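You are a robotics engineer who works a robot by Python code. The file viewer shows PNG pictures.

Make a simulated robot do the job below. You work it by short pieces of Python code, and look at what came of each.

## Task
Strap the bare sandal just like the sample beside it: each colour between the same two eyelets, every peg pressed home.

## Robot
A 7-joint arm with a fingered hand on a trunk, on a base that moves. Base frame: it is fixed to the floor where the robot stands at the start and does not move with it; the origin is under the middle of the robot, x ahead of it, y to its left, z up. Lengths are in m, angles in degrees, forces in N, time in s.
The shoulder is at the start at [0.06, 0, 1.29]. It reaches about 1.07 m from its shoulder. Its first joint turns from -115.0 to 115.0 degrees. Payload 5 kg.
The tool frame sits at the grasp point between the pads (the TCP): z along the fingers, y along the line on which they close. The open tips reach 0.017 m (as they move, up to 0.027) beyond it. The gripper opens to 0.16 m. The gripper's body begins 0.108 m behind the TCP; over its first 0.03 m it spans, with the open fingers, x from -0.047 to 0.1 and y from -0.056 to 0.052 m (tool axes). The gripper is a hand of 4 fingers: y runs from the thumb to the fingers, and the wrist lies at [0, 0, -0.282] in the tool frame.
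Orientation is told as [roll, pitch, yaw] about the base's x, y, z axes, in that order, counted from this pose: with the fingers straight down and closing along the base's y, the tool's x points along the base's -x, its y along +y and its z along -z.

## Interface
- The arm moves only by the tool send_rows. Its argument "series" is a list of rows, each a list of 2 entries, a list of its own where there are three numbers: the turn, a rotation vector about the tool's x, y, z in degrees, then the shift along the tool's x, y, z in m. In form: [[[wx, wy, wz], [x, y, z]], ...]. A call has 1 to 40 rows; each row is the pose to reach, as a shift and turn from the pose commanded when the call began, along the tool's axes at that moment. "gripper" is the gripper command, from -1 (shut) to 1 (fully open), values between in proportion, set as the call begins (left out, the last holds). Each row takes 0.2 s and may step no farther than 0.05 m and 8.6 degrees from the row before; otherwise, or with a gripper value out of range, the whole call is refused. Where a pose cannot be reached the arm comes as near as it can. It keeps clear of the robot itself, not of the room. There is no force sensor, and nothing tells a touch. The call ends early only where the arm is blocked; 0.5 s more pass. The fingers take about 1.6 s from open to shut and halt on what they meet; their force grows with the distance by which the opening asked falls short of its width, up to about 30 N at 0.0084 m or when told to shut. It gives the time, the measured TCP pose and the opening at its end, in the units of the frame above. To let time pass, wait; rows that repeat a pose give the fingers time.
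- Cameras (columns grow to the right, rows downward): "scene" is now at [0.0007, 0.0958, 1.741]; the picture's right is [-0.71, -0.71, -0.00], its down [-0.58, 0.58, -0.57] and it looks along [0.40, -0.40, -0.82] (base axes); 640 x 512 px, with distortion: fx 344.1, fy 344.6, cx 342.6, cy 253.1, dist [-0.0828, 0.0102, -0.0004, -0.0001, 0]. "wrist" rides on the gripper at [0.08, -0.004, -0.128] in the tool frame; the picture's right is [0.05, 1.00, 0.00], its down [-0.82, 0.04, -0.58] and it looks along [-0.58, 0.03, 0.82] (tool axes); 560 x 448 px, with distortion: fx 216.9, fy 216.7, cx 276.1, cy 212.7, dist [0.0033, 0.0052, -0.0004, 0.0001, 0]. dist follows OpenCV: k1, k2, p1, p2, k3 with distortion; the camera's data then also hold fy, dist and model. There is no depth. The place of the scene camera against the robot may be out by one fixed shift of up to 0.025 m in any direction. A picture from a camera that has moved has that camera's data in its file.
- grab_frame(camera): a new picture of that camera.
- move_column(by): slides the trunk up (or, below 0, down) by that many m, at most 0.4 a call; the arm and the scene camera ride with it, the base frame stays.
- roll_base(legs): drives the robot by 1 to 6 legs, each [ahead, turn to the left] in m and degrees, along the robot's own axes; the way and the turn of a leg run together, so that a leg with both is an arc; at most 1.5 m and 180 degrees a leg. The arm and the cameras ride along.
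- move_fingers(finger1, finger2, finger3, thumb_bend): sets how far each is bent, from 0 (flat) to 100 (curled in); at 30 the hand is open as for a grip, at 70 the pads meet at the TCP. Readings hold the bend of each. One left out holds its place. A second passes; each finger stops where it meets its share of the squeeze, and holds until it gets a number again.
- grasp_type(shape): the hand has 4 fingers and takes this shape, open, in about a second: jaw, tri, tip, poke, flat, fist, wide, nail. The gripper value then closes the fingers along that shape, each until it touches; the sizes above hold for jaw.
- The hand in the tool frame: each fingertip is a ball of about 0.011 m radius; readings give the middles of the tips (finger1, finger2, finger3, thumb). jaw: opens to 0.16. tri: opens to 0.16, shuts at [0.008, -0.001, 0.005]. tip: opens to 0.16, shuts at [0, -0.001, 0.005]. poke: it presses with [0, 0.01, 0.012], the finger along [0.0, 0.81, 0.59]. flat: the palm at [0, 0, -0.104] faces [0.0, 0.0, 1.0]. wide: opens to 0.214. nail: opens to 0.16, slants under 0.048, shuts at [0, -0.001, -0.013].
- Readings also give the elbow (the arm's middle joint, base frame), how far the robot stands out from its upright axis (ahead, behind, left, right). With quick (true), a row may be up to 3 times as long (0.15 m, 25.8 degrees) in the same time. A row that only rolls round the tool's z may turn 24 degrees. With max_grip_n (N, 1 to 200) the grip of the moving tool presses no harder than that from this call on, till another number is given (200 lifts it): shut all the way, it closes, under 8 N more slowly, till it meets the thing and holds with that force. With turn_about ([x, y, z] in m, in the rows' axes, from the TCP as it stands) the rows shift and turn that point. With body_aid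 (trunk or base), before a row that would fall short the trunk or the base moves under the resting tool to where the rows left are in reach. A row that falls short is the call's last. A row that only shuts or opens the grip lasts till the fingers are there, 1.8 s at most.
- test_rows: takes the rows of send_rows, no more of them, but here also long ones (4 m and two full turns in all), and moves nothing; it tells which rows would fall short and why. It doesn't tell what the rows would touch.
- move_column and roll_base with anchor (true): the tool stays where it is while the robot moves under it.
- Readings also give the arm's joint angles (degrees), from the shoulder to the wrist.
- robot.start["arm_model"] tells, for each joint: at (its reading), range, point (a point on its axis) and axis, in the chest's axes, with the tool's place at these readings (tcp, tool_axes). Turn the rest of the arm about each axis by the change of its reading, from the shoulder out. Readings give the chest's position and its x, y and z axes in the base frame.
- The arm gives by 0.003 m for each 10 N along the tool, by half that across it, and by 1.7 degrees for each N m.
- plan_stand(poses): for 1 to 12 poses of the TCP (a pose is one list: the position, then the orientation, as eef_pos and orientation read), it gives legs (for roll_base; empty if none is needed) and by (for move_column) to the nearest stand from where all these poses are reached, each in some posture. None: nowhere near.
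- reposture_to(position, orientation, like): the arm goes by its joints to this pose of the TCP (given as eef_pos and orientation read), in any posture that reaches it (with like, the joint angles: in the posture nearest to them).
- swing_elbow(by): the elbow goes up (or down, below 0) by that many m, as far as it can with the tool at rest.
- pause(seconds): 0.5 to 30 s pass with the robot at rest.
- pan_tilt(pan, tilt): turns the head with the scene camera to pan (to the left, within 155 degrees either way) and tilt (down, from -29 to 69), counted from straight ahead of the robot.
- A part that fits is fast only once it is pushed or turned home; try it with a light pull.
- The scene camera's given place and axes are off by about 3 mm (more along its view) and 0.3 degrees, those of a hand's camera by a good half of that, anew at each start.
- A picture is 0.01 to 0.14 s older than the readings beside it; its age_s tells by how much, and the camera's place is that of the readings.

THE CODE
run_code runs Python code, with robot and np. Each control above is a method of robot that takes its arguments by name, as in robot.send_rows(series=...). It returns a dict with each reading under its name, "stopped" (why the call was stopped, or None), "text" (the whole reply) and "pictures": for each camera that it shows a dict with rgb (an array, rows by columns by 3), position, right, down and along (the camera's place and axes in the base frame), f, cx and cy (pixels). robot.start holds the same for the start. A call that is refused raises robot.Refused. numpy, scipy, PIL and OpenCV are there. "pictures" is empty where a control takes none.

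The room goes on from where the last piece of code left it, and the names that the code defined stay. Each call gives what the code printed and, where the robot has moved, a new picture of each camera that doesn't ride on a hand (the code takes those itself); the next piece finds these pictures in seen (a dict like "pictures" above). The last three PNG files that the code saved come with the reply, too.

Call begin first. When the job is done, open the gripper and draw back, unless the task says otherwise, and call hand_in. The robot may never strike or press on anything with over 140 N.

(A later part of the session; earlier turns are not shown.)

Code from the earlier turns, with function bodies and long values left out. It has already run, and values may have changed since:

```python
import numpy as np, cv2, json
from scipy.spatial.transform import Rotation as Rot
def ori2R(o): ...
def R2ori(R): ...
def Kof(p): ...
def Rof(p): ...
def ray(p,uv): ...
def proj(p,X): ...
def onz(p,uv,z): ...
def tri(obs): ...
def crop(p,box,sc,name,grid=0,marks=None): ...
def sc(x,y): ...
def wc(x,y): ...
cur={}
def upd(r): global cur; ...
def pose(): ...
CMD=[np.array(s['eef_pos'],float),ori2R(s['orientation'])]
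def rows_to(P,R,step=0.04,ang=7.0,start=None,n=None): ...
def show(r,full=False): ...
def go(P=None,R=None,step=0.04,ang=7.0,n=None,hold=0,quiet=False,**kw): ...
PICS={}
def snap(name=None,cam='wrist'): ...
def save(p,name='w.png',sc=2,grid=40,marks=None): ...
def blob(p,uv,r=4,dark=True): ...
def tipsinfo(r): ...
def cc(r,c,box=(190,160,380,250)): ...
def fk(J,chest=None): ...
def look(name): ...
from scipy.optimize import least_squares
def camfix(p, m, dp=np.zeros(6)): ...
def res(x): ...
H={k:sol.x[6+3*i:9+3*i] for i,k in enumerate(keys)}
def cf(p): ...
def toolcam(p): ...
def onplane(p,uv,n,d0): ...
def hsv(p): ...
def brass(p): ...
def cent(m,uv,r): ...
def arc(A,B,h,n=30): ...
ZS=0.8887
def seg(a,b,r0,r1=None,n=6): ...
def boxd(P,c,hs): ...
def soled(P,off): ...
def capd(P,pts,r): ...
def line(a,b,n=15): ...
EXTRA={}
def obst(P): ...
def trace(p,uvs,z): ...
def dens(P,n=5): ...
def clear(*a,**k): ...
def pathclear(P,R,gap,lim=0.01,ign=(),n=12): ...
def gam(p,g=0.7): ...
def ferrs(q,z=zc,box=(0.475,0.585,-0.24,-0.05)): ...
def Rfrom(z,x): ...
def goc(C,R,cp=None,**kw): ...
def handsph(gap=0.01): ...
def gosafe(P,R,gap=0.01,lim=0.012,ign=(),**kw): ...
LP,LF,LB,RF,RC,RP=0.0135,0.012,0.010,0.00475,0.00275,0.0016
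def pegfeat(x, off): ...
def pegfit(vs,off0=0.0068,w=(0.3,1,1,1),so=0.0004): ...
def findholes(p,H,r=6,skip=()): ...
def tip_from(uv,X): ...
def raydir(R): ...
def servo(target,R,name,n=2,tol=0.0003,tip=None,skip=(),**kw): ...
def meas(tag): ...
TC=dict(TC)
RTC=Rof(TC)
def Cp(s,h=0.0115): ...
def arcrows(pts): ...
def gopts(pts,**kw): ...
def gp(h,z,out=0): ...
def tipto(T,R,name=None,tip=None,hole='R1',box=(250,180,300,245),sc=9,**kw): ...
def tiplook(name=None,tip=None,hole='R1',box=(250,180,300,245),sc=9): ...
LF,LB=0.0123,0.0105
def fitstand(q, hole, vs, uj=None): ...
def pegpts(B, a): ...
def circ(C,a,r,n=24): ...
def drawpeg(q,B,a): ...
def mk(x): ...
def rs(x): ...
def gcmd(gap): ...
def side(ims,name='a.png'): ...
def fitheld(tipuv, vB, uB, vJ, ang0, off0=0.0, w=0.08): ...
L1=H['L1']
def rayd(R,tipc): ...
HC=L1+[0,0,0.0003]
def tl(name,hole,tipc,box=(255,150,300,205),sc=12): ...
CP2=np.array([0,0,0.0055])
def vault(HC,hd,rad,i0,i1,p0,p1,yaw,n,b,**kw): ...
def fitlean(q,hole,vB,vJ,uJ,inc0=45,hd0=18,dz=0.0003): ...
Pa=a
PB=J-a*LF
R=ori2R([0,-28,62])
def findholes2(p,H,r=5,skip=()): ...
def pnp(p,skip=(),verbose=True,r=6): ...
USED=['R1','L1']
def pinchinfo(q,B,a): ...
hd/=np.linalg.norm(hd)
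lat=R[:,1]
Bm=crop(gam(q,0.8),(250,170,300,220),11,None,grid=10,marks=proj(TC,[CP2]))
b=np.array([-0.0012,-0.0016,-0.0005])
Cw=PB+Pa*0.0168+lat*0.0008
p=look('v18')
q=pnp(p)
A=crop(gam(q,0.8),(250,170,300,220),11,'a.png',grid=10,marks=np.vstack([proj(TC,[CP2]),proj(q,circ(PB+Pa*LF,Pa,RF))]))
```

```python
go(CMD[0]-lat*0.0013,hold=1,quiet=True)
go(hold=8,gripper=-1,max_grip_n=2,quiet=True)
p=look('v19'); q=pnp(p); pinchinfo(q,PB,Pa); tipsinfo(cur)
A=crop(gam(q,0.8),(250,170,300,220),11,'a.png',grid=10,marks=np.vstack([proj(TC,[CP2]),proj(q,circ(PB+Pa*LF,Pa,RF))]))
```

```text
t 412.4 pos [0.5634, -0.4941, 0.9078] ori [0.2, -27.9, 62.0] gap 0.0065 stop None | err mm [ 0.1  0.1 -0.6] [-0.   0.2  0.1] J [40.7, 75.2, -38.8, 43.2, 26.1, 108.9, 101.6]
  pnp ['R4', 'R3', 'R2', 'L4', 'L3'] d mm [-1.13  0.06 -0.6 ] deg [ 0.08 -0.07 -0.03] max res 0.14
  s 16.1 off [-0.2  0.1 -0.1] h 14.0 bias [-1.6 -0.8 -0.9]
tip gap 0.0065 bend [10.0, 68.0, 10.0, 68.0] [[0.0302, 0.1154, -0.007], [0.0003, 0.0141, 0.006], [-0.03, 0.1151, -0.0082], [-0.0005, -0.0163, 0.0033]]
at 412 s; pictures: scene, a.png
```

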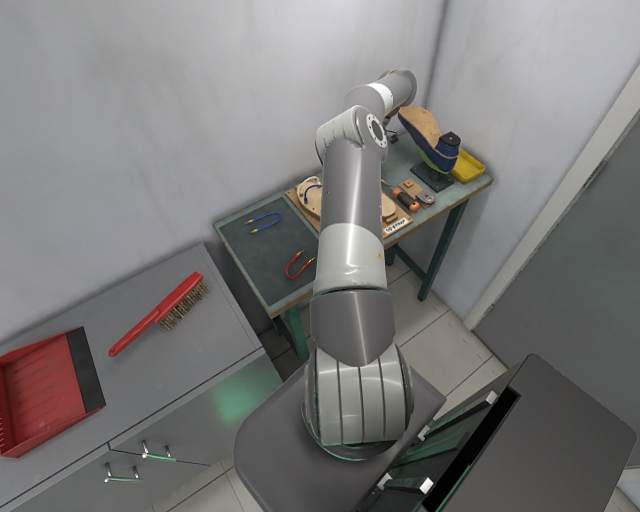

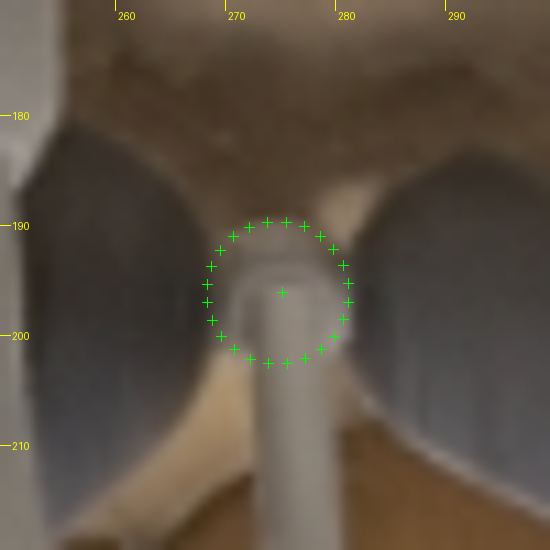

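```python
EXTRA.pop('loop',None)
Cn=q['P']+q['R']@CP2; v=Cn-HC; rad=np.linalg.norm(v); inc=np.degrees(np.arcsin(v[2]/rad)); hd0=np.degrees(np.arctan2(-v[1],-v[0])); print(rad,inc,hd0)
for yaw in (78,81,84,87):
    for h in (0.028,0.016):
        R=ori2R([0,-28+90-inc,yaw]); print(yaw,h,clear(L1+[0,0,h]-R@CP2,R,0.008,0.012))
def swing(t,yaw1=83,dr=0.0015):
    i=inc+(90-inc)*t; w=np.clip((t-0.15)/0.7,0,1); yaw=62+(yaw1-62)*w; h=np.radians(hd0+(yaw-62))
    R=ori2R([0,-28+(i-inc),yaw]); i=np.radians(i)
    C=HC+(rad+dr*t)*np.array([-np.cos(i)*np.cos(h),-np.cos(i)*np.sin(h),np.sin(i)])
    return C-R@CP2,R
for t in np.linspace(0,1,7): print(round(t,2),clear(*swing(t),0.008,0.01))
```

```text
0.02597787196262244 31.493353795425143 61.59873817704524
78 0.028 [(4.4, 'f3', 'sstraps')]
78 0.016 [(-2.6, 'f3', 'sstraps'), (4.4, 'th', 'sole'), (4.6, 'f2', 'sole')]
81 0.028 [(8.0, 'f3', 'sstraps')]
81 0.016 [(0.8, 'f3', 'sstraps'), (4.4, 'th', 'sole'), (4.6, 'f2', 'sole')]
84 0.028 [(11.3, 'f3', 'sstraps')]
84 0.016 [(3.8, 'f3', 'sstraps'), (4.4, 'th', 'sole'), (4.6, 'f2', 'sole'), (8.1, 'f3', 'sole')]
87 0.028 [(9.9, 'f3', 'sole')]
87 0.016 [(3.1, 'f3', 'sole'), (4.4, 'th', 'sole'), (4.6, 'f2', 'sole'), (7.0, 'f3', 'sstraps')]
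0.0 [(-8.0, 'f1', 'sole'), (2.3, 'th', 'sole'), (2.5, 'f2', 'sole'), (9.3, 'th', 'Qpeg')]
0.17 [(0.6, 'f1', 'sole'), (6.1, 'th', 'sole'), (6.2, 'f2', 'sole')]
0.33 [(9.0, 'f1', 'sole'), (9.4, 'th', 'sole'), (9.5, 'f2', 'sole')]
0.5 []
0.67 []
0.83 []
1.0 []
at 412 s; pictures: none, as the robot has not moved
```

```python
b=q['P']-CMD[0]; ims=[]
for k,(t0,t1) in enumerate(((0,0.35),(0.35,0.7),(0.7,1.0))):
    pts=[]
    for t in np.linspace(t0,t1,7)[1:]:
        P,R=swing(t,85); pts.append((P-b,R))
    gopts(pts+[pts[-1]],max_grip_n=3)
    p=look('v2%d_'%k); q=pnp(p); P,R=swing(t1,85); print('  true-want',((q['P']-P)*1e3).round(1),'gap',cur['finger_gap'])
    b=0.5*b+0.5*(q['P']-CMD[0])
    ims.append(crop(gam(q,0.8),(255,170,295,225),9,None,grid=10,marks=proj(q,[L1])))
side(ims); save(p)
```

```text
t 414.3 pos [0.5684, -0.488, 0.9167] ori [0.1, -7.6, 68.2] gap 0.0069 stop None | err mm [-0.3  0.2  0.4] [ 0.1  0.1 -0.4] J [25.6, 68.5, -46.9, 58.2, 25.5, 89.7, 106.5]
t 414.9 pos [0.5684, -0.4881, 0.9166] ori [0.1, -7.7, 68.3] gap 0.0069 stop None | err mm [-0.3  0.1  0.3] [ 0.2  0.  -0.3] J [25.6, 68.5, -46.9, 58.2, 25.5, 89.7, 106.5]
  pnp ['R4', 'R3', 'R2', 'L4', 'L3'] d mm [-1.38 -0.37 -1.2 ] deg [ 0.09 -0.03 -0.01] max res 0.15
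  true-want [-0.4 -0.4 -0.2] gap 0.0069
t 416.4 pos [0.5747, -0.4787, 0.9208] ori [0.0, 13.0, 80.3] gap 0.0068 stop None | err mm [ 0.6  0.3 -0.4] [-0.   0.   0.2] J [9.0, 65.3, -54.1, 73.9, 26.9, 65.6, 109.1]
t 417.0 pos [0.5746, -0.479, 0.9205] ori [0.1, 13.1, 80.1] gap 0.0068 stop None | err mm [ 0.5  0.  -0.7] [-0.1  0.1  0. ] J [9.0, 65.4, -54.1, 73.9, 26.8, 65.7, 109.2]
  pnp ['R4', 'R3', 'L4', 'L3'] d mm [-0.87 -0.68 -0.1 ] deg [0.01 0.01 0.03] max res 0.04
  true-want [ 0.7 -0.6  0.5] gap 0.0068
t 418.9 pos [0.5766, -0.4693, 0.9225] ori [-0.2, 30.5, 84.9] gap 0.0065 stop None | err mm [ 1.4 -0.2  0.5] [-0.  -0.2  0. ] J [-5.4, 67.8, -60.8, 86.9, 31.6, 44.4, 117.3]
t 419.5 pos [0.5768, -0.4693, 0.9224] ori [-0.2, 30.5, 84.9] gap 0.0065 stop None | err mm [ 1.6 -0.2  0.4] [-0.  -0.2  0. ] J [-5.4, 67.9, -60.8, 86.8, 31.5, 44.5, 117.3]
  pnp ['R4', 'R3', 'R2', 'L4', 'L3'] d mm [-1.63 -1.06 -0.81] deg [-0.02  0.   -0.11] max res 0.1
  true-want [ 0.1 -0.8  0.1] gap 0.0065
at 419 s; pictures: scene, a.png, w.png
```

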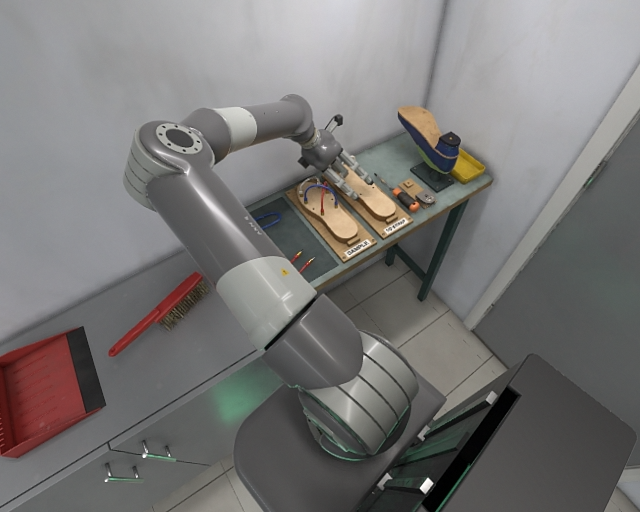

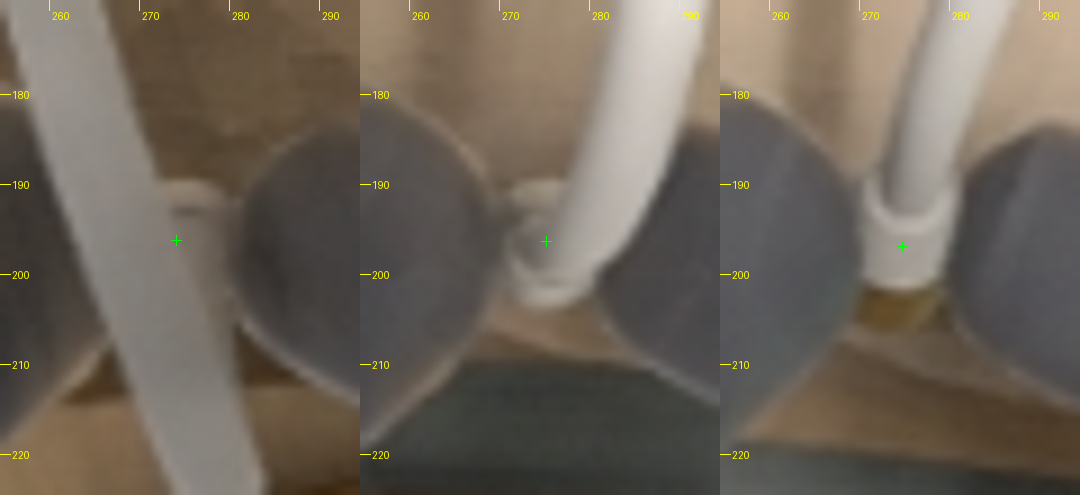

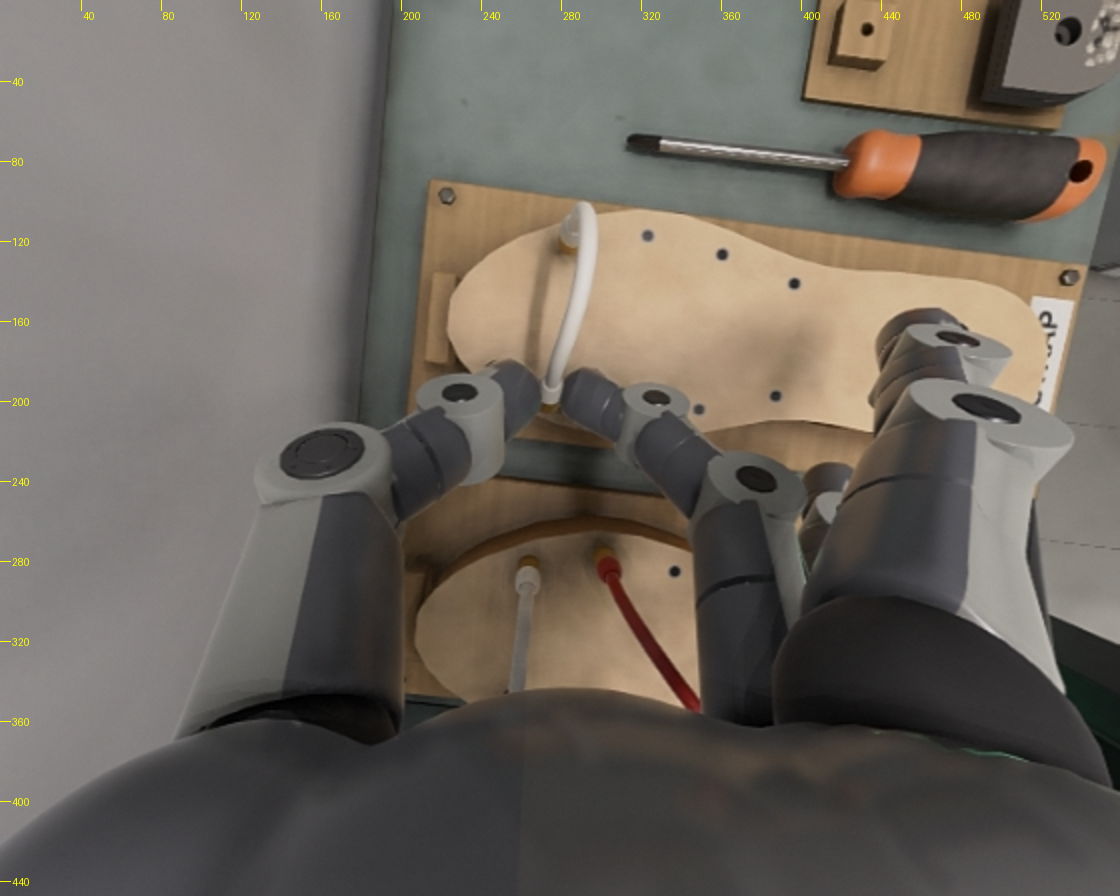

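```python
A=crop(gam(PICS['v22_'],0.7),(258,178,294,218),15,None,grid=5)
go(CMD[0]+[0,0,0.004],step=0.002,hold=1,quiet=True)
p=look('v23'); q=pnp(p)
side([A,crop(gam(q,0.7),(258,178,294,218),15,None,grid=5,marks=proj(q,[L1]))]); tipsinfo(cur)
crop(gam(PICS['v21_'],0.7),(258,178,294,218),15,'b.png',grid=5)
```

```text
t 421.1 pos [0.5764, -0.4693, 0.9256] ori [-0.2, 30.5, 84.9] gap 0.0065 stop None | err mm [ 1.2 -0.2 -0.4] [-0.  -0.2  0. ] J [-5.5, 67.6, -61.0, 86.8, 31.2, 44.9, 117.2]
  pnp ['R4', 'R3', 'R2', 'L4'] d mm [-1.24 -1.09 -0.85] deg [-0.03 -0.04 -0.04] max res 0.18
tip gap 0.0065 bend [14.0, 69.0, 14.0, 68.0] [[0.0299, 0.1104, -0.0041], [-0.0003, 0.013, 0.0065], [-0.0307, 0.1099, -0.0041], [-0.0005, -0.0163, 0.0033]]
at 421 s; pictures: scene, a.png, b.png
```

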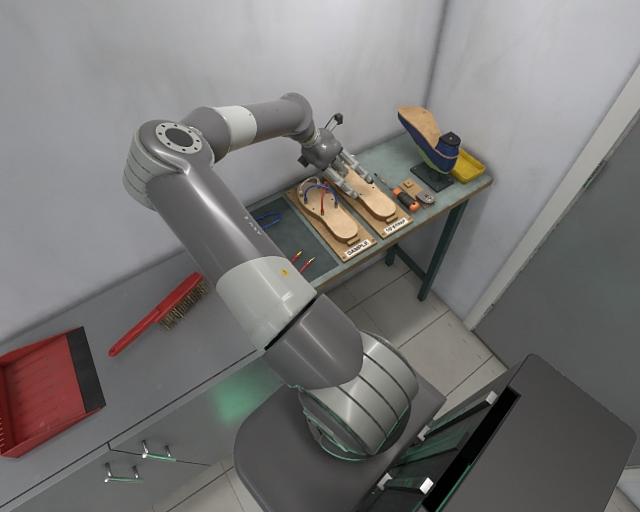

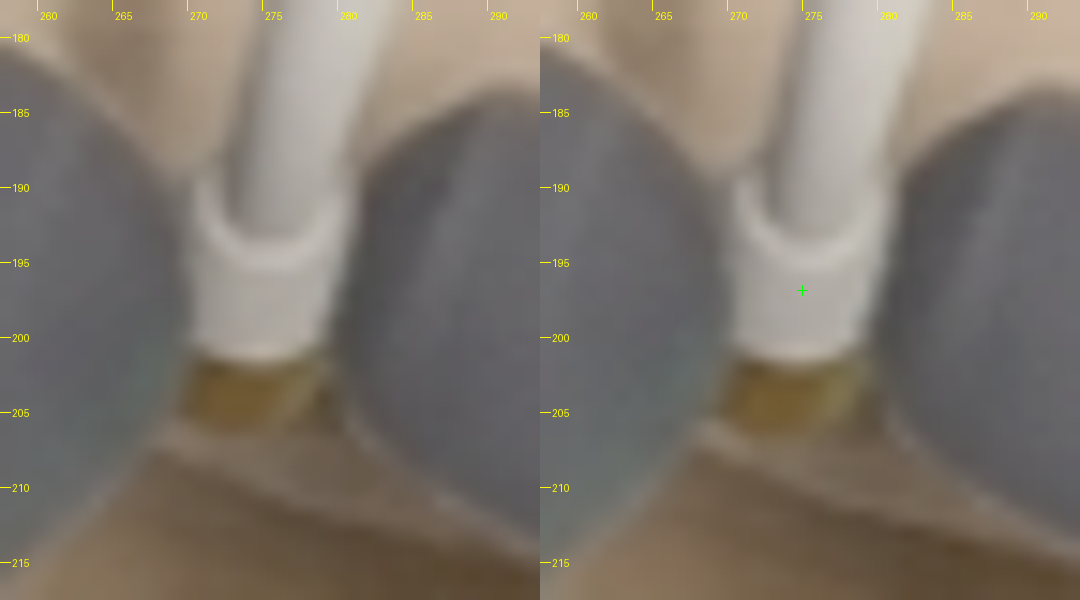

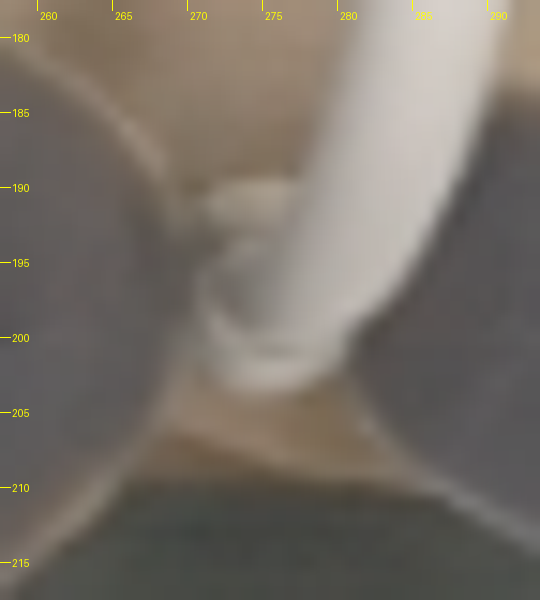

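```python
def tool_pt(uv,dd):
    o,d=ray(TC,np.array(uv,float)); return o+d*(np.linalg.norm(CP2-o)+dd)
tipc=tool_pt((272.1,206.0),0.0265); Jt=tool_pt((274.6,195.7),0.0039); at=(Jt-tipc)/np.linalg.norm(Jt-tipc); Bt=Jt-at*LF
print(np.linalg.norm(Jt-tipc),'world axis',(CMD[1]@at).round(3))
def drawpeg2(q,B,a):
    return np.vstack([proj(q,circ(B,a,RF,16)),proj(q,circ(B+a*LF,a,RF,16)),proj(q,circ(B+a*(LF+0.010),a,0.0037,12)),proj(q,[B-a*(LP-RP)])])
A=crop(gam(PICS['v23'],0.7),(258,178,294,218),14,None,grid=5,marks=drawpeg2(TC,Bt,at))
SO=np.array([0.0216,0.135,0]); u=proj(q,H['R1']+SO)[0].astype(int)
Bm=crop(gam(q,0.7),(u[0]-14,u[1]-12,u[0]+14,u[1]+28),14,None,grid=5,marks=drawpeg2(q,H['R1']+SO,np.array([0,0,1.])))
side([A,Bm])
R=ori2R([0,34,86]); 
for h in (0.004,0,-0.012): print(h,clear(HC+[0,0,h]-R@tipc,R,0.008,0.01))
```

```text
0.024084778978530095 world axis [-0.085 -0.357  0.93 ]
0.004 [(7.9, 'f3', 'sole')]
0 [(4.4, 'f3', 'sole')]
-0.012 [(-3.2, 'f3', 'sole'), (3.4, 'th', 'sole'), (3.7, 'f2', 'sole'), (4.9, 'f3', 'sstraps')]
at 421 s; pictures: a.png
```

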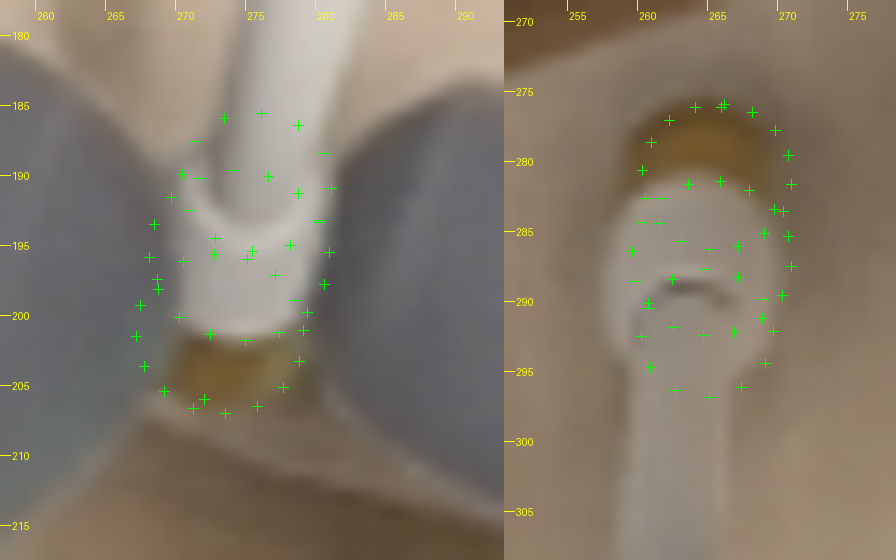

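```python
R=CMD[1].copy(); b=q['P']-CMD[0]
go(HC+[0,0,0.005]-R@tipc-b,R,step=0.003,hold=2,quiet=True,max_grip_n=5)
def tl2(name,hole,B,a,box=(258,178,294,218),sc=10):
    p=look(name); q=pnp(p); T=q['P']+q['R']@(B-a*(LP-RP))
    print(' tip-hole mm',((T-H[hole])*1e3).round(1),'pinch-hole',((q['P']+q['R']@CP2-H[hole])*1e3).round(1),'bias',((q['P']-CMD[0])*1e3).round(1),'gap',cur['finger_gap'])
    return q,crop(gam(q,0.7),box,sc,None,grid=5,marks=np.vstack([drawpeg2(TC,B,a)[::2],proj(q,[H[hole]])]))
q,A=tl2('v24','L1',Bt,at,sc=14); A.save('a.png')
```

```text
t 422.9 pos [0.5725, -0.4767, 0.9259] ori [-0.2, 30.5, 84.9] gap 0.0065 stop None | err mm [ 0.  -0.  -0.3] [-0.  -0.2  0. ] J [-4.5, 67.5, -60.8, 86.4, 31.3, 44.7, 116.6]
  pnp ['R4', 'R3', 'R2', 'L4'] d mm [-1.02 -1.34 -0.64] deg [-0.04 -0.03 -0.  ] max res 0.15
 tip-hole mm [-0.3 -0.2  5.5] pinch-hole [-2.7 -8.5 31.9] bias [-1.5 -2.2 -0.8] gap 0.0065
at 423 s; pictures: scene, a.png
```

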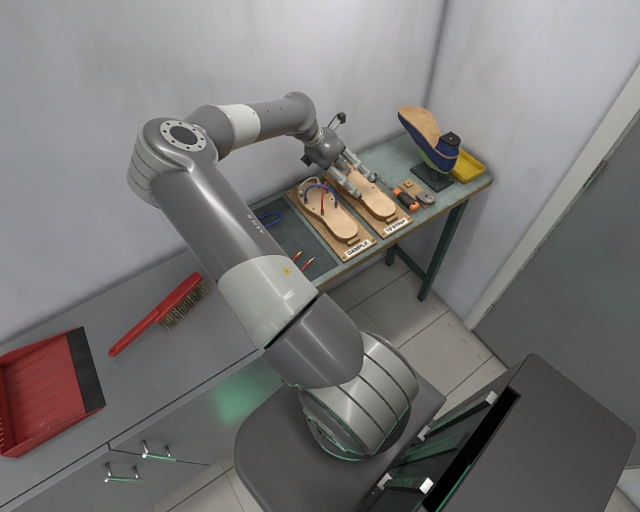

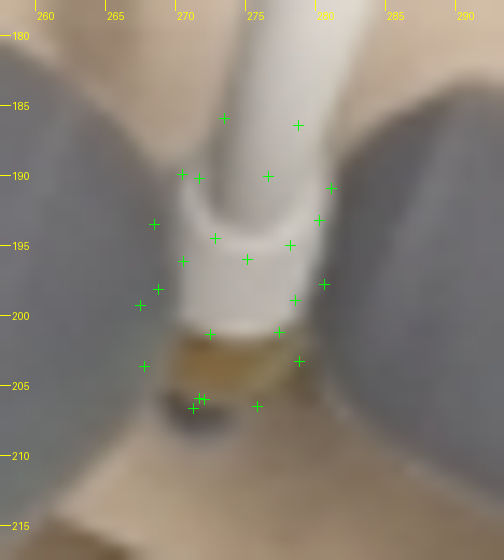

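```python
ims=[]
go(CMD[0]+[0.0002,0.0009,-0.003],step=0.002,hold=1,quiet=True)
q,A=tl2('v25','L1',Bt,at); ims.append(A)
go(CMD[0]+[0,0,-0.002],step=0.001,hold=1,quiet=True)
q,A=tl2('v26','L1',Bt,at); ims.append(A)
go(CMD[0]+[0,0.0004,-0.0012],step=0.001,hold=1,quiet=True)
q,A=tl2('v27','L1',Bt,at); ims.append(A)
side(ims)
```

```text
t 424.3 pos [0.5725, -0.4762, 0.9224] ori [-0.2, 30.5, 84.9] gap 0.0065 stop None | err mm [-0.2 -0.4 -0.8] [-0.  -0.2  0. ] J [-4.6, 67.7, -60.7, 86.5, 31.5, 44.5, 116.7]
  pnp ['R4', 'R3', 'R2', 'L4'] d mm [-0.82 -0.88  0.03] deg [-0.05 -0.   -0.07] max res 0.12
 tip-hole mm [0.  1.  2.9] pinch-hole [-2.4 -7.3 29.3] bias [-1.4 -2.  -0.4] gap 0.0065
t 425.8 pos [0.5734, -0.4755, 0.9209] ori [-0.2, 30.5, 84.9] gap 0.0065 stop None | err mm [ 0.7  0.3 -0.3] [-0.  -0.2  0. ] J [-4.5, 67.9, -60.6, 86.4, 31.7, 44.3, 116.8]
  pnp ['R4', 'R3', 'R2', 'L4'] d mm [-0.99 -1.34 -0.45] deg [-0.03 -0.04 -0.06] max res 0.18
 tip-hole mm [0.3 0.9 0.7] pinch-hole [-2.2 -7.5 27.1] bias [-1.1 -2.1 -0.6] gap 0.0065
t 427.2 pos [0.5715, -0.4747, 0.92] ori [-0.2, 30.5, 84.9] gap 0.0066 stop None | err mm [-1.2  0.7  0. ] [-0.  -0.2  0. ] J [-4.6, 68.0, -60.5, 86.6, 31.8, 44.1, 116.8]
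  pnp ['R4', 'R3', 'R2', 'L4'] d mm [-0.69 -1.23 -0.64] deg [-0.03 -0.03 -0.02] max res 0.18
 tip-hole mm [-0.3  1.6 -0.6] pinch-hole [-2.8 -6.7 25.8] bias [-1.8 -1.8 -0.6] gap 0.0066
at 427 s; pictures: scene, a.png
```

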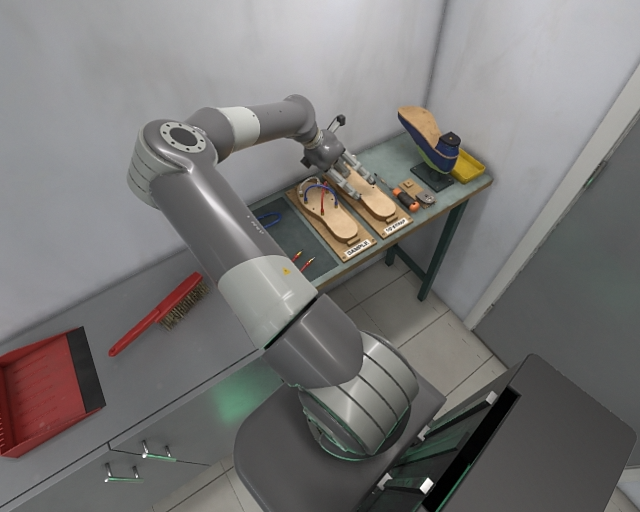

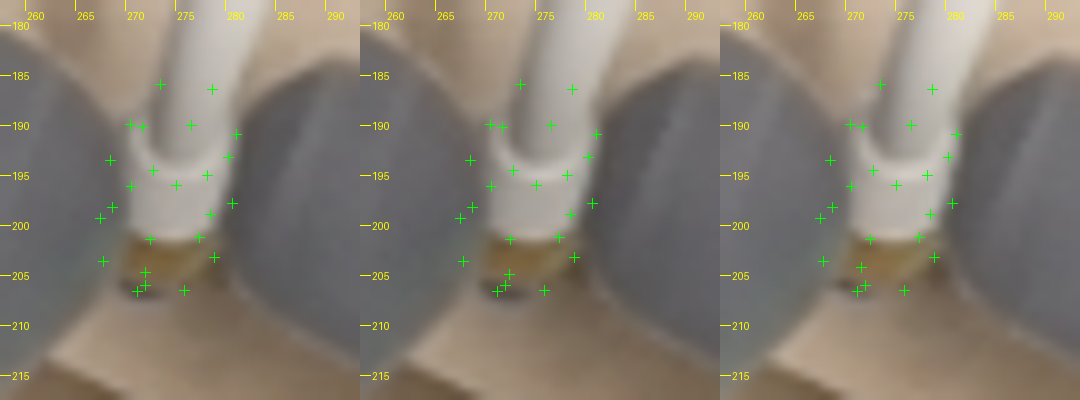

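```python
ims=[]
go(CMD[0]+[0.0012,0.003,-0.0002],step=0.001,hold=1,quiet=True,max_grip_n=4)
q,A=tl2('v28','L1',Bt,at); ims.append(A)
go(CMD[0]+[0.0012,0.0037,-0.0002],step=0.001,hold=1,quiet=True)
q,A=tl2('v29','L1',Bt,at); ims.append(A)
side(ims)
```

```text
t 429.0 pos [0.5748, -0.4733, 0.9193] ori [-0.2, 30.4, 84.8] gap 0.0066 stop None | err mm [ 0.9 -0.9 -0.5] [ 0.1 -0.2 -0.1] J [-4.9, 68.0, -60.6, 86.6, 31.7, 44.3, 117.0]
  pnp ['R4', 'R3', 'R2', 'L4'] d mm [-1.67 -1.33  0.2 ] deg [-0.03  0.   -0.01] max res 0.12
 tip-hole mm [ 0.9  3.7 -0.2] pinch-hole [-1.5 -4.6 26.2] bias [-1.7 -2.7 -0. ] gap 0.0066
t 430.7 pos [0.5748, -0.4704, 0.9196] ori [-0.2, 30.4, 84.8] gap 0.0066 stop None | err mm [-0.3 -1.7  0. ] [ 0.1 -0.2 -0.1] J [-5.4, 68.0, -60.8, 86.8, 31.7, 44.4, 117.3]
  pnp ['R4', 'R3', 'R2', 'L4', 'L3'] d mm [-1.01 -1.29  0.05] deg [-0.02  0.03 -0.06] max res 0.09
 tip-hole mm [ 2.2  7.1 -0.3] pinch-hole [-0.3 -1.3 26.1] bias [-1.6 -3.1  0.1] gap 0.0066
at 431 s; pictures: scene, a.png
```

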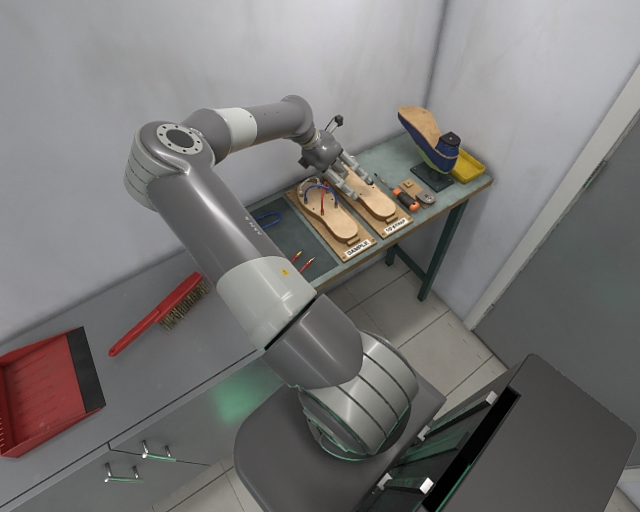

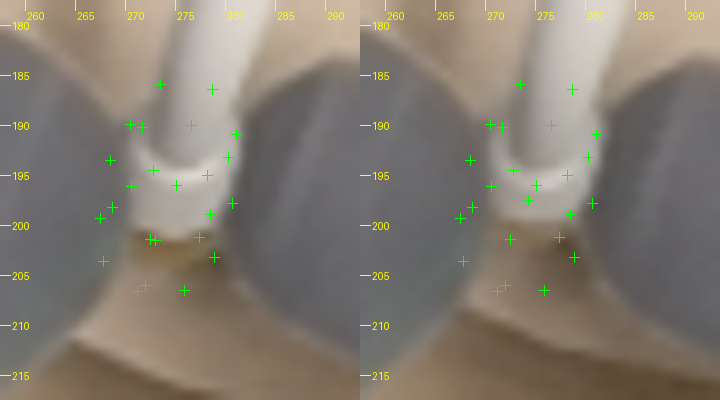

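```python
go(CMD[0]+[0.0003,0.002,-0.0006],step=0.001,hold=1,quiet=True,max_grip_n=7)
p=look('v30'); q=pnp(p); print('pinch-hole',((q['P']+q['R']@CP2-L1)*1e3).round(1),'bias',((q['P']-CMD[0])*1e3).round(1),'gap',cur['finger_gap'])
A=crop(gam(q,0.7),(258,178,294,218),14,None,grid=5); Bm=crop(gam(q,0.7),(258,178,294,218),14,None,grid=5,marks=drawpeg2(q,L1+[0,0,0.0105],np.array([0,0,1.])))
side([A,Bm])
```

```text
t 432.6 pos [0.5759, -0.4654, 0.9197] ori [-0.2, 30.4, 84.8] gap 0.0041 stop None | err mm [0.5 1.3 0.7] [ 0.1 -0.2 -0.1] J [-5.7, 68.1, -60.7, 87.1, 31.8, 44.2, 117.5]
  pnp ['R4', 'R3', 'R2', 'L4', 'L3'] d mm [-1.43 -1.72 -1.19] deg [-0.03 -0.02 -0.03] max res 0.11
pinch-hole [ 0.   1.8 24.6] bias [-1.7 -2.  -0.8] gap 0.0041
at 433 s; pictures: scene, a.png
```

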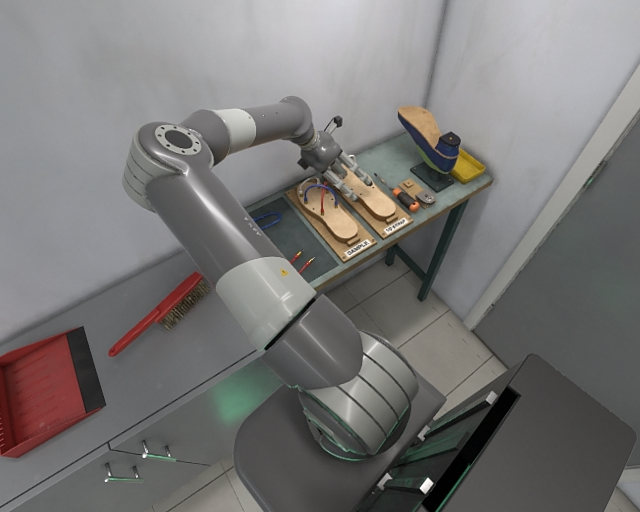

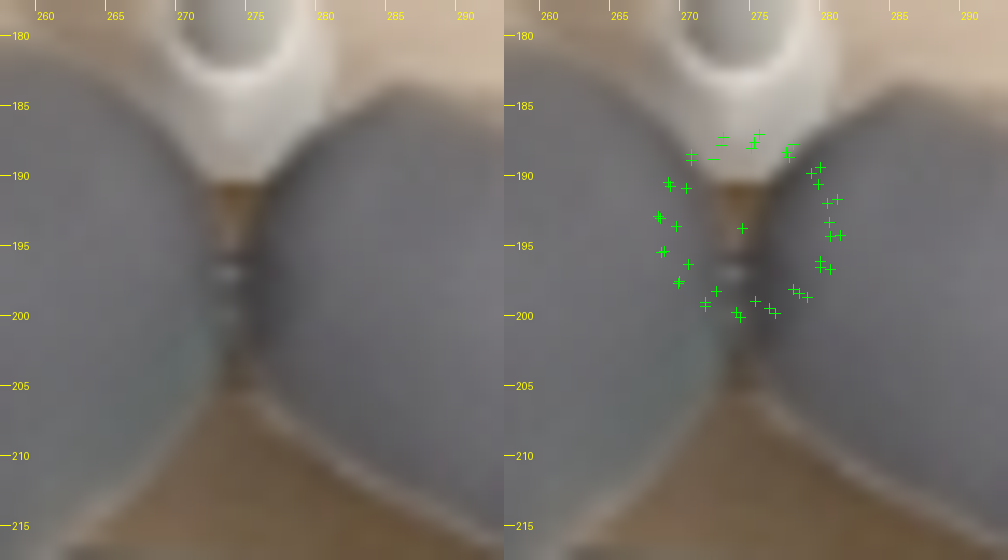

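```python
go(hold=2,gripper=-0.79,max_grip_n=200,quiet=True)
p=look('v31'); q31=pnp(p); A=crop(gam(q31,0.7),(255,160,295,210),12,None,grid=5,marks=proj(q31,[L1]))
side([A]); 
```

```text
t 435.0 pos [0.5759, -0.4656, 0.9196] ori [-0.2, 30.4, 84.8] gap 0.0161 stop None | err mm [0.5 1.1 0.6] [ 0.1 -0.2 -0.1] J [-5.7, 68.1, -60.7, 87.1, 31.8, 44.2, 117.5]
  pnp ['R4', 'R3', 'R2', 'L4'] d mm [-1.41 -1.79 -1.19] deg [-0.04 -0.03 -0.03] max res 0.13
at 435 s; pictures: scene, a.png
```

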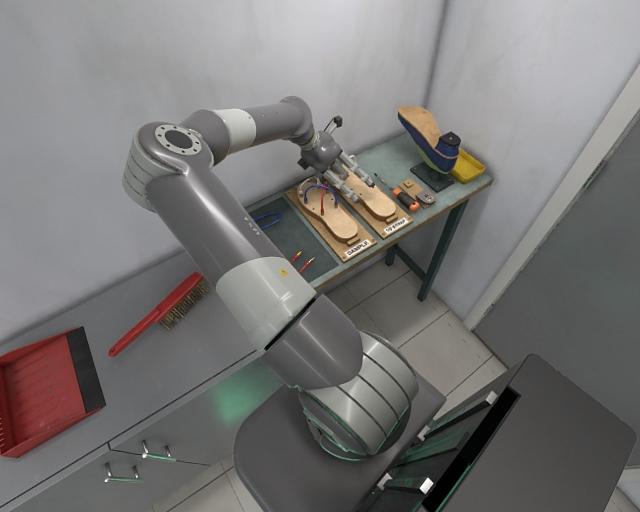

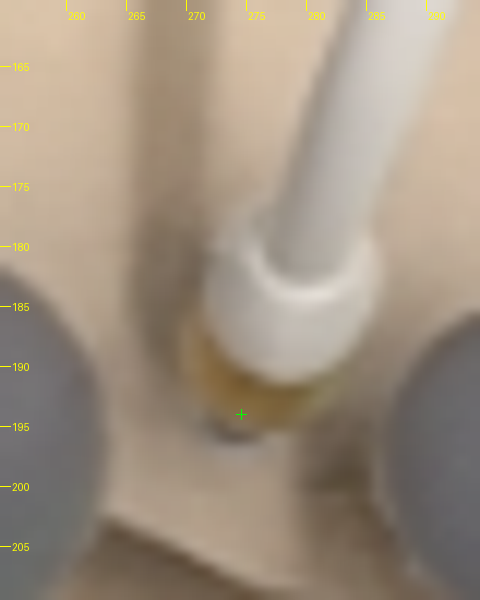

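```python
def axis_from(q,hole,uvJ,dz=0.0):
    T=H[hole]+[0,0,dz]; o,d=ray(q,np.array(uvJ,float)); L=LP-RP+LF
    bq=d@(o-T); t=-bq-np.sqrt(bq*bq-((o-T)@(o-T)-L*L)); a=(o+d*t-T)/L
    print('  lean',np.degrees(np.arccos(a[2])).round(1),'toward',np.degrees(np.arctan2(a[1],a[0])).round(0))
    return T+a*(LP-RP),a
PB,Pa=axis_from(q31,'L1',(278.3,184.8))
A=crop(gam(q31,0.7),(255,160,295,210),12,None,grid=5,marks=drawpeg2(q31,PB,Pa))
def tilt(a):
    ax=np.cross([0,0,1.],a); return Rot.from_rotvec(ax/np.linalg.norm(ax)*np.arccos(a[2])).as_matrix()
Rfin=ori2R([0,31,85]); Rp=tilt(Pa)@Rfin
b=np.array([-0.0014,-0.0018,-0.0005])
Cw=PB+Pa*0.0148; toQ=Rp@np.array([np.cos(np.radians(31)),0,np.sin(np.radians(31))])
print(toQ,pathclear(Cw-Rp@CP2,Rp,0.016,0.01))
go(Cw+toQ*0.0006-Rp@CP2-b,Rp,step=0.003,ang=4,hold=1,quiet=True)
p=look('v32'); q=pnp(p); pinchinfo(q,PB,Pa)
side([A,crop(gam(q,0.7),(255,170,295,220),12,None,grid=5,marks=np.vstack([drawpeg2(q,PB,Pa),proj(TC,[CP2])]))])
```

```text
lean 16.6 toward -112.0
[-0.07216772 -0.95928924 -0.27304939] {('f3', 'sole'): (7.5, 1.0)}
t 437.5 pos [0.5719, -0.4775, 0.9189] ori [-5.2, 15.2, 82.9] gap 0.0161 stop None | err mm [ 0.2  0.1 -1.1] [-0.2 -0.2 -0.1] J [7.7, 60.9, -51.4, 82.5, 33.6, 53.3, 104.8]
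  pnp ['R4', 'R3', 'L4'] d mm [-0.91 -1.14  0.18] deg [-0.02  0.01 -0.06] max res 0.09
  s 15.0 off [ 0.1 -0.7 -0.2] h 25.6 bias [-1.3 -2.  -0.4]
at 438 s; pictures: scene, a.png
```

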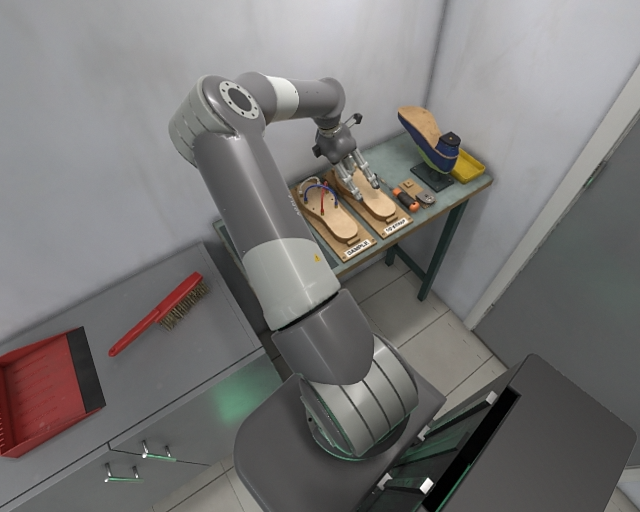

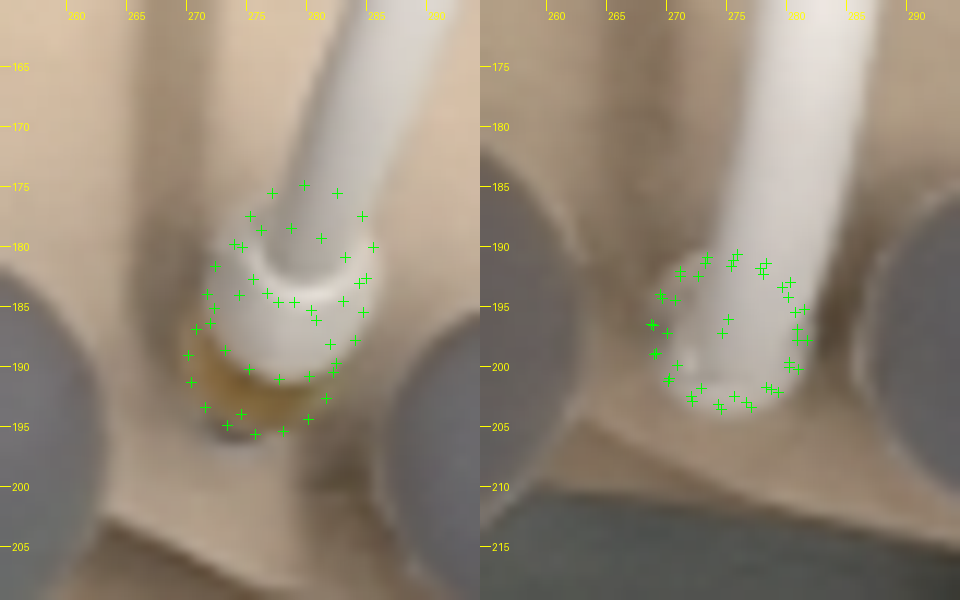

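```python
go(hold=5,gripper=-1,max_grip_n=6,quiet=True)
p=look('v33'); q=pnp(p); pinchinfo(q,PB,Pa); print(cur['finger_gap'])
A=crop(gam(q,0.7),(255,175,295,220),9,None,grid=5,marks=proj(q,[L1]))
def upright(q,hole,a,Rfin,t0,t1,dr,b,n=4,c0=None):
    pts=[]; rv=Rot.from_matrix(tilt(a)).as_rotvec(); T=H[hole]; v=q['P']+q['R']@CP2-T; rad=v@a; off=v-a*rad
    for t in np.linspace(t0,t1,n+1)[1:]:
        M=Rot.from_rotvec(-rv*t).as_matrix(); R=M@tilt(a)@Rfin
        pts.append((T+M@(a*(rad+dr*t)+off)-R@CP2-b,R))
    return pts
b=q['P']-CMD[0]; q33=q
pts=upright(q33,'L1',Pa,Rfin,0,1,-0.0009,b,n=6); gopts(pts+[pts[-1]],max_grip_n=10)
p=look('v34'); q=pnp(p); print('pinch-hole',((q['P']+q['R']@CP2-L1)*1e3).round(1),'bias',((q['P']-CMD[0])*1e3).round(1),'gap',cur['finger_gap'])
side([A,crop(gam(q,0.7),(255,175,295,220),9,None,grid=5,marks=proj(q,[L1]))])
```

```text
t 440.1 pos [0.5719, -0.4775, 0.9189] ori [-5.2, 15.2, 82.9] gap 0.008 stop None | err mm [ 0.2  0.1 -1.1] [-0.2 -0.2 -0.1] J [7.7, 60.9, -51.4, 82.5, 33.6, 53.3, 104.8]
  pnp ['R4', 'R3', 'L4', 'L3'] d mm [-0.88 -1.23 -0.02] deg [-0.01  0.04 -0.12] max res 0.11
  s 14.8 off [ 0.1 -0.9 -0.2] h 25.4 bias [-1.3 -2.1 -0.6]
0.008
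t 441.9 pos [0.5754, -0.4697, 0.9187] ori [0.1, 30.8, 85.1] gap 0.0067 stop None | err mm [ 0.3 -0.5 -1.2] [0.2 0.1 0. ] J [-5.6, 68.3, -60.9, 86.7, 31.4, 44.4, 117.5]
t 442.5 pos [0.5754, -0.4697, 0.9187] ori [0.1, 30.8, 85.1] gap 0.0067 stop None | err mm [ 0.3 -0.5 -1.2] [0.2 0.1 0. ] J [-5.6, 68.3, -60.9, 86.7, 31.4, 44.4, 117.5]
  pnp ['R4', 'R3', 'R2', 'L4', 'L3'] d mm [-0.96 -0.94 -0.14] deg [-0.02  0.02 -0.08] max res 0.11
pinch-hole [ 0.  -0.9 25.6] bias [-1.3 -2.1 -0.7] gap 0.0067
at 443 s; pictures: scene, a.png
```

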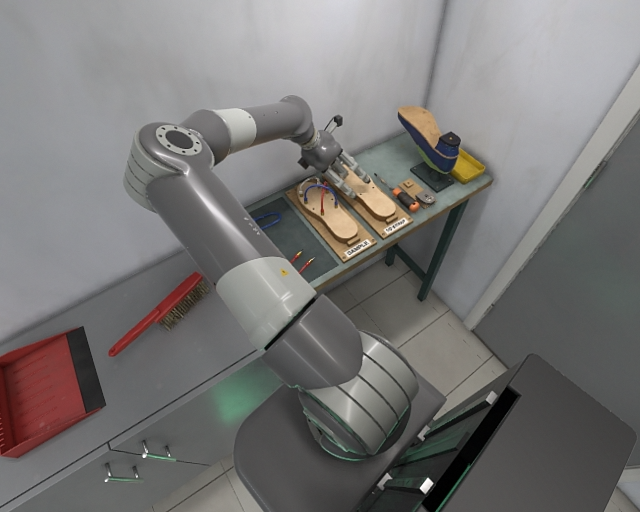

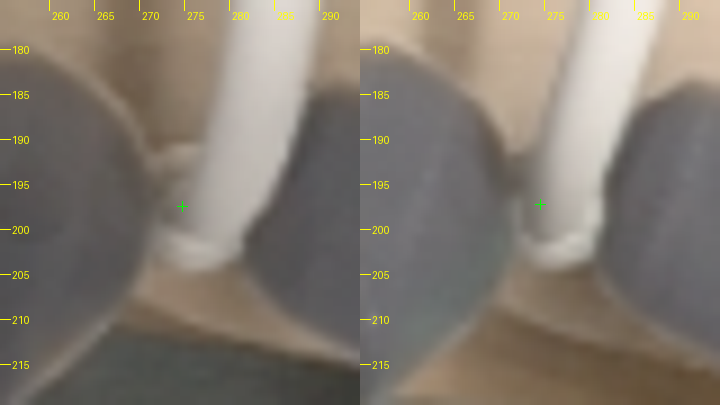

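```python
go(CMD[0]+[-0.0003,0,0],hold=3,max_grip_n=18,quiet=True)
go(CMD[0]+[0,0,-0.007],step=0.0014,hold=1,quiet=True)
def pr(name,hole,box=(255,175,295,220),sc=9):
    p=look(name); q=pnp(p); print('pinch-hole',((q['P']+q['R']@CP2-H[hole])*1e3).round(1),'bias',((q['P']-CMD[0])*1e3).round(1),'gap',cur['finger_gap'],cur['bend'])
    return q,crop(gam(q,0.7),box,sc,None,grid=5,marks=proj(q,[H[hole]]))
q,A=pr('v35','L1'); A.save('a.png'); save(q)
```

```text
t 445.6 pos [0.5755, -0.4691, 0.9141] ori [0.1, 30.8, 85.1] gap 0.0065 stop None | err mm [0.7 0.1 1.2] [0.2 0.1 0. ] J [-5.4, 68.7, -60.6, 86.7, 31.9, 43.9, 117.7]
  pnp ['R4', 'R3', 'R2', 'L4', 'L3'] d mm [-1.17 -1.42  0.15] deg [-0.01 -0.   -0.07] max res 0.1
pinch-hole [-0.3 -1.1 20.1] bias [-1.3 -2.3  0.8] gap 0.0065 [27.0, 69.0, 27.0, 69.0]
at 446 s; pictures: scene, a.png, w.png
```

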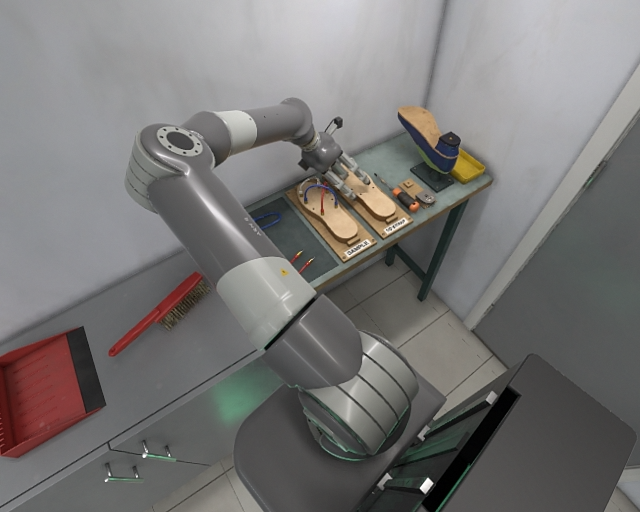

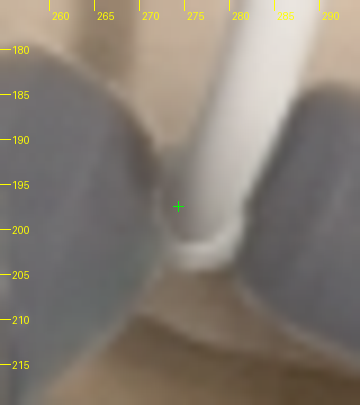

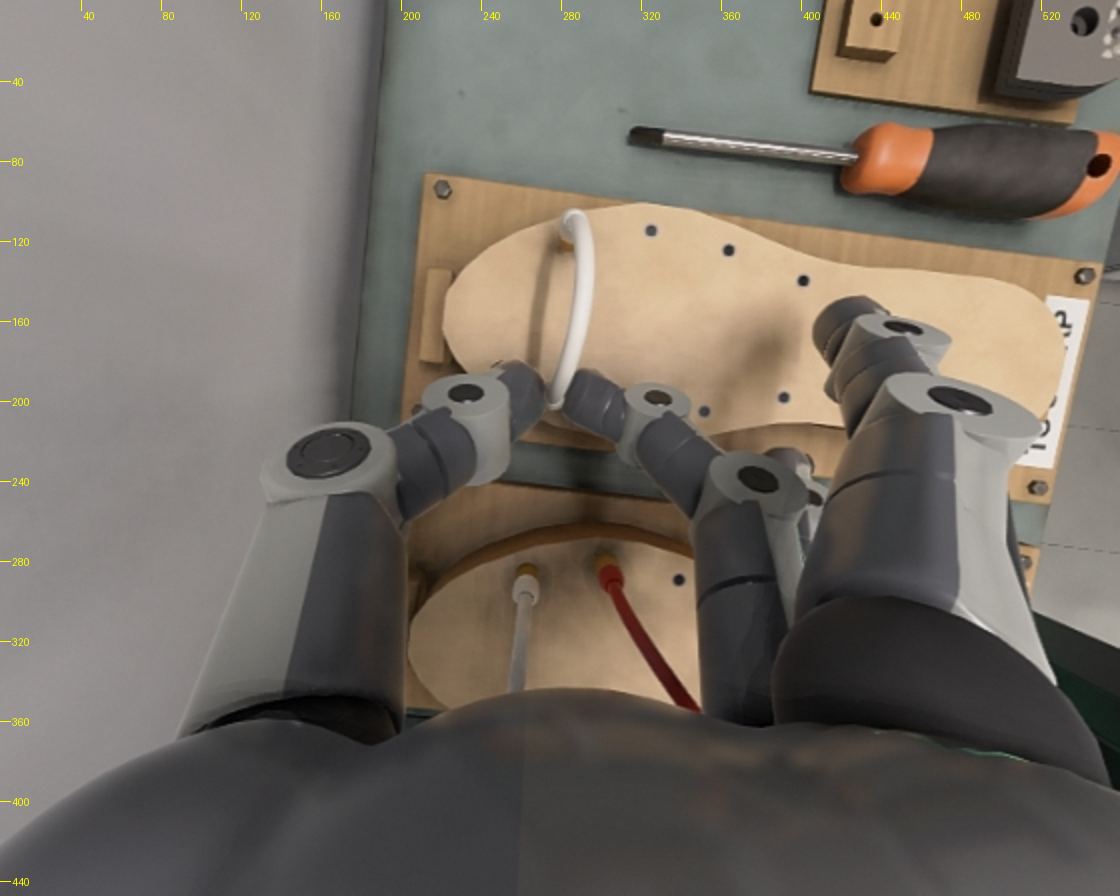

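```python
go(CMD[0]+[0,0,-0.0055],step=0.0012,hold=1,quiet=True)
q,A=pr('v36','L1')
go(CMD[0]+[0,0,-0.002],step=0.001,hold=1,quiet=True)
q,Bm=pr('v37','L1'); side([A,Bm])
```

```text
t 447.5 pos [0.5747, -0.47, 0.9123] ori [0.0, 31.1, 85.1] gap 0.0066 stop None | err mm [-0.1 -0.8  4.9] [-0.1  0.   0.1] J [-5.5, 69.0, -60.5, 86.8, 32.2, 43.2, 117.9]
  pnp ['R4', 'R3', 'R2', 'L4', 'L3'] d mm [-0.61 -0.94 -0.72] deg [ 0.   -0.02 -0.02] max res 0.11
pinch-hole [-0.1 -1.5 18.1] bias [-1.2 -2.6  4.2] gap 0.0066 [27.0, 69.0, 27.0, 69.0]
t 449.0 pos [0.5756, -0.4698, 0.9119] ori [-0.1, 31.2, 85.1] gap 0.0067 stop None | err mm [ 0.8 -0.6  6.5] [-0.2 -0.1  0.2] J [-5.5, 69.1, -60.4, 86.7, 32.3, 43.1, 117.9]
  pnp ['R4', 'R3', 'R2', 'L4', 'L3'] d mm [-1.41 -1.14 -1.09] deg [-0.02 -0.   -0.04] max res 0.06
pinch-hole [-0.  -1.5 17.3] bias [-1.1 -2.6  5.4] gap 0.0067 [27.0, 69.0, 27.0, 69.0]
at 449 s; pictures: scene, a.png
```

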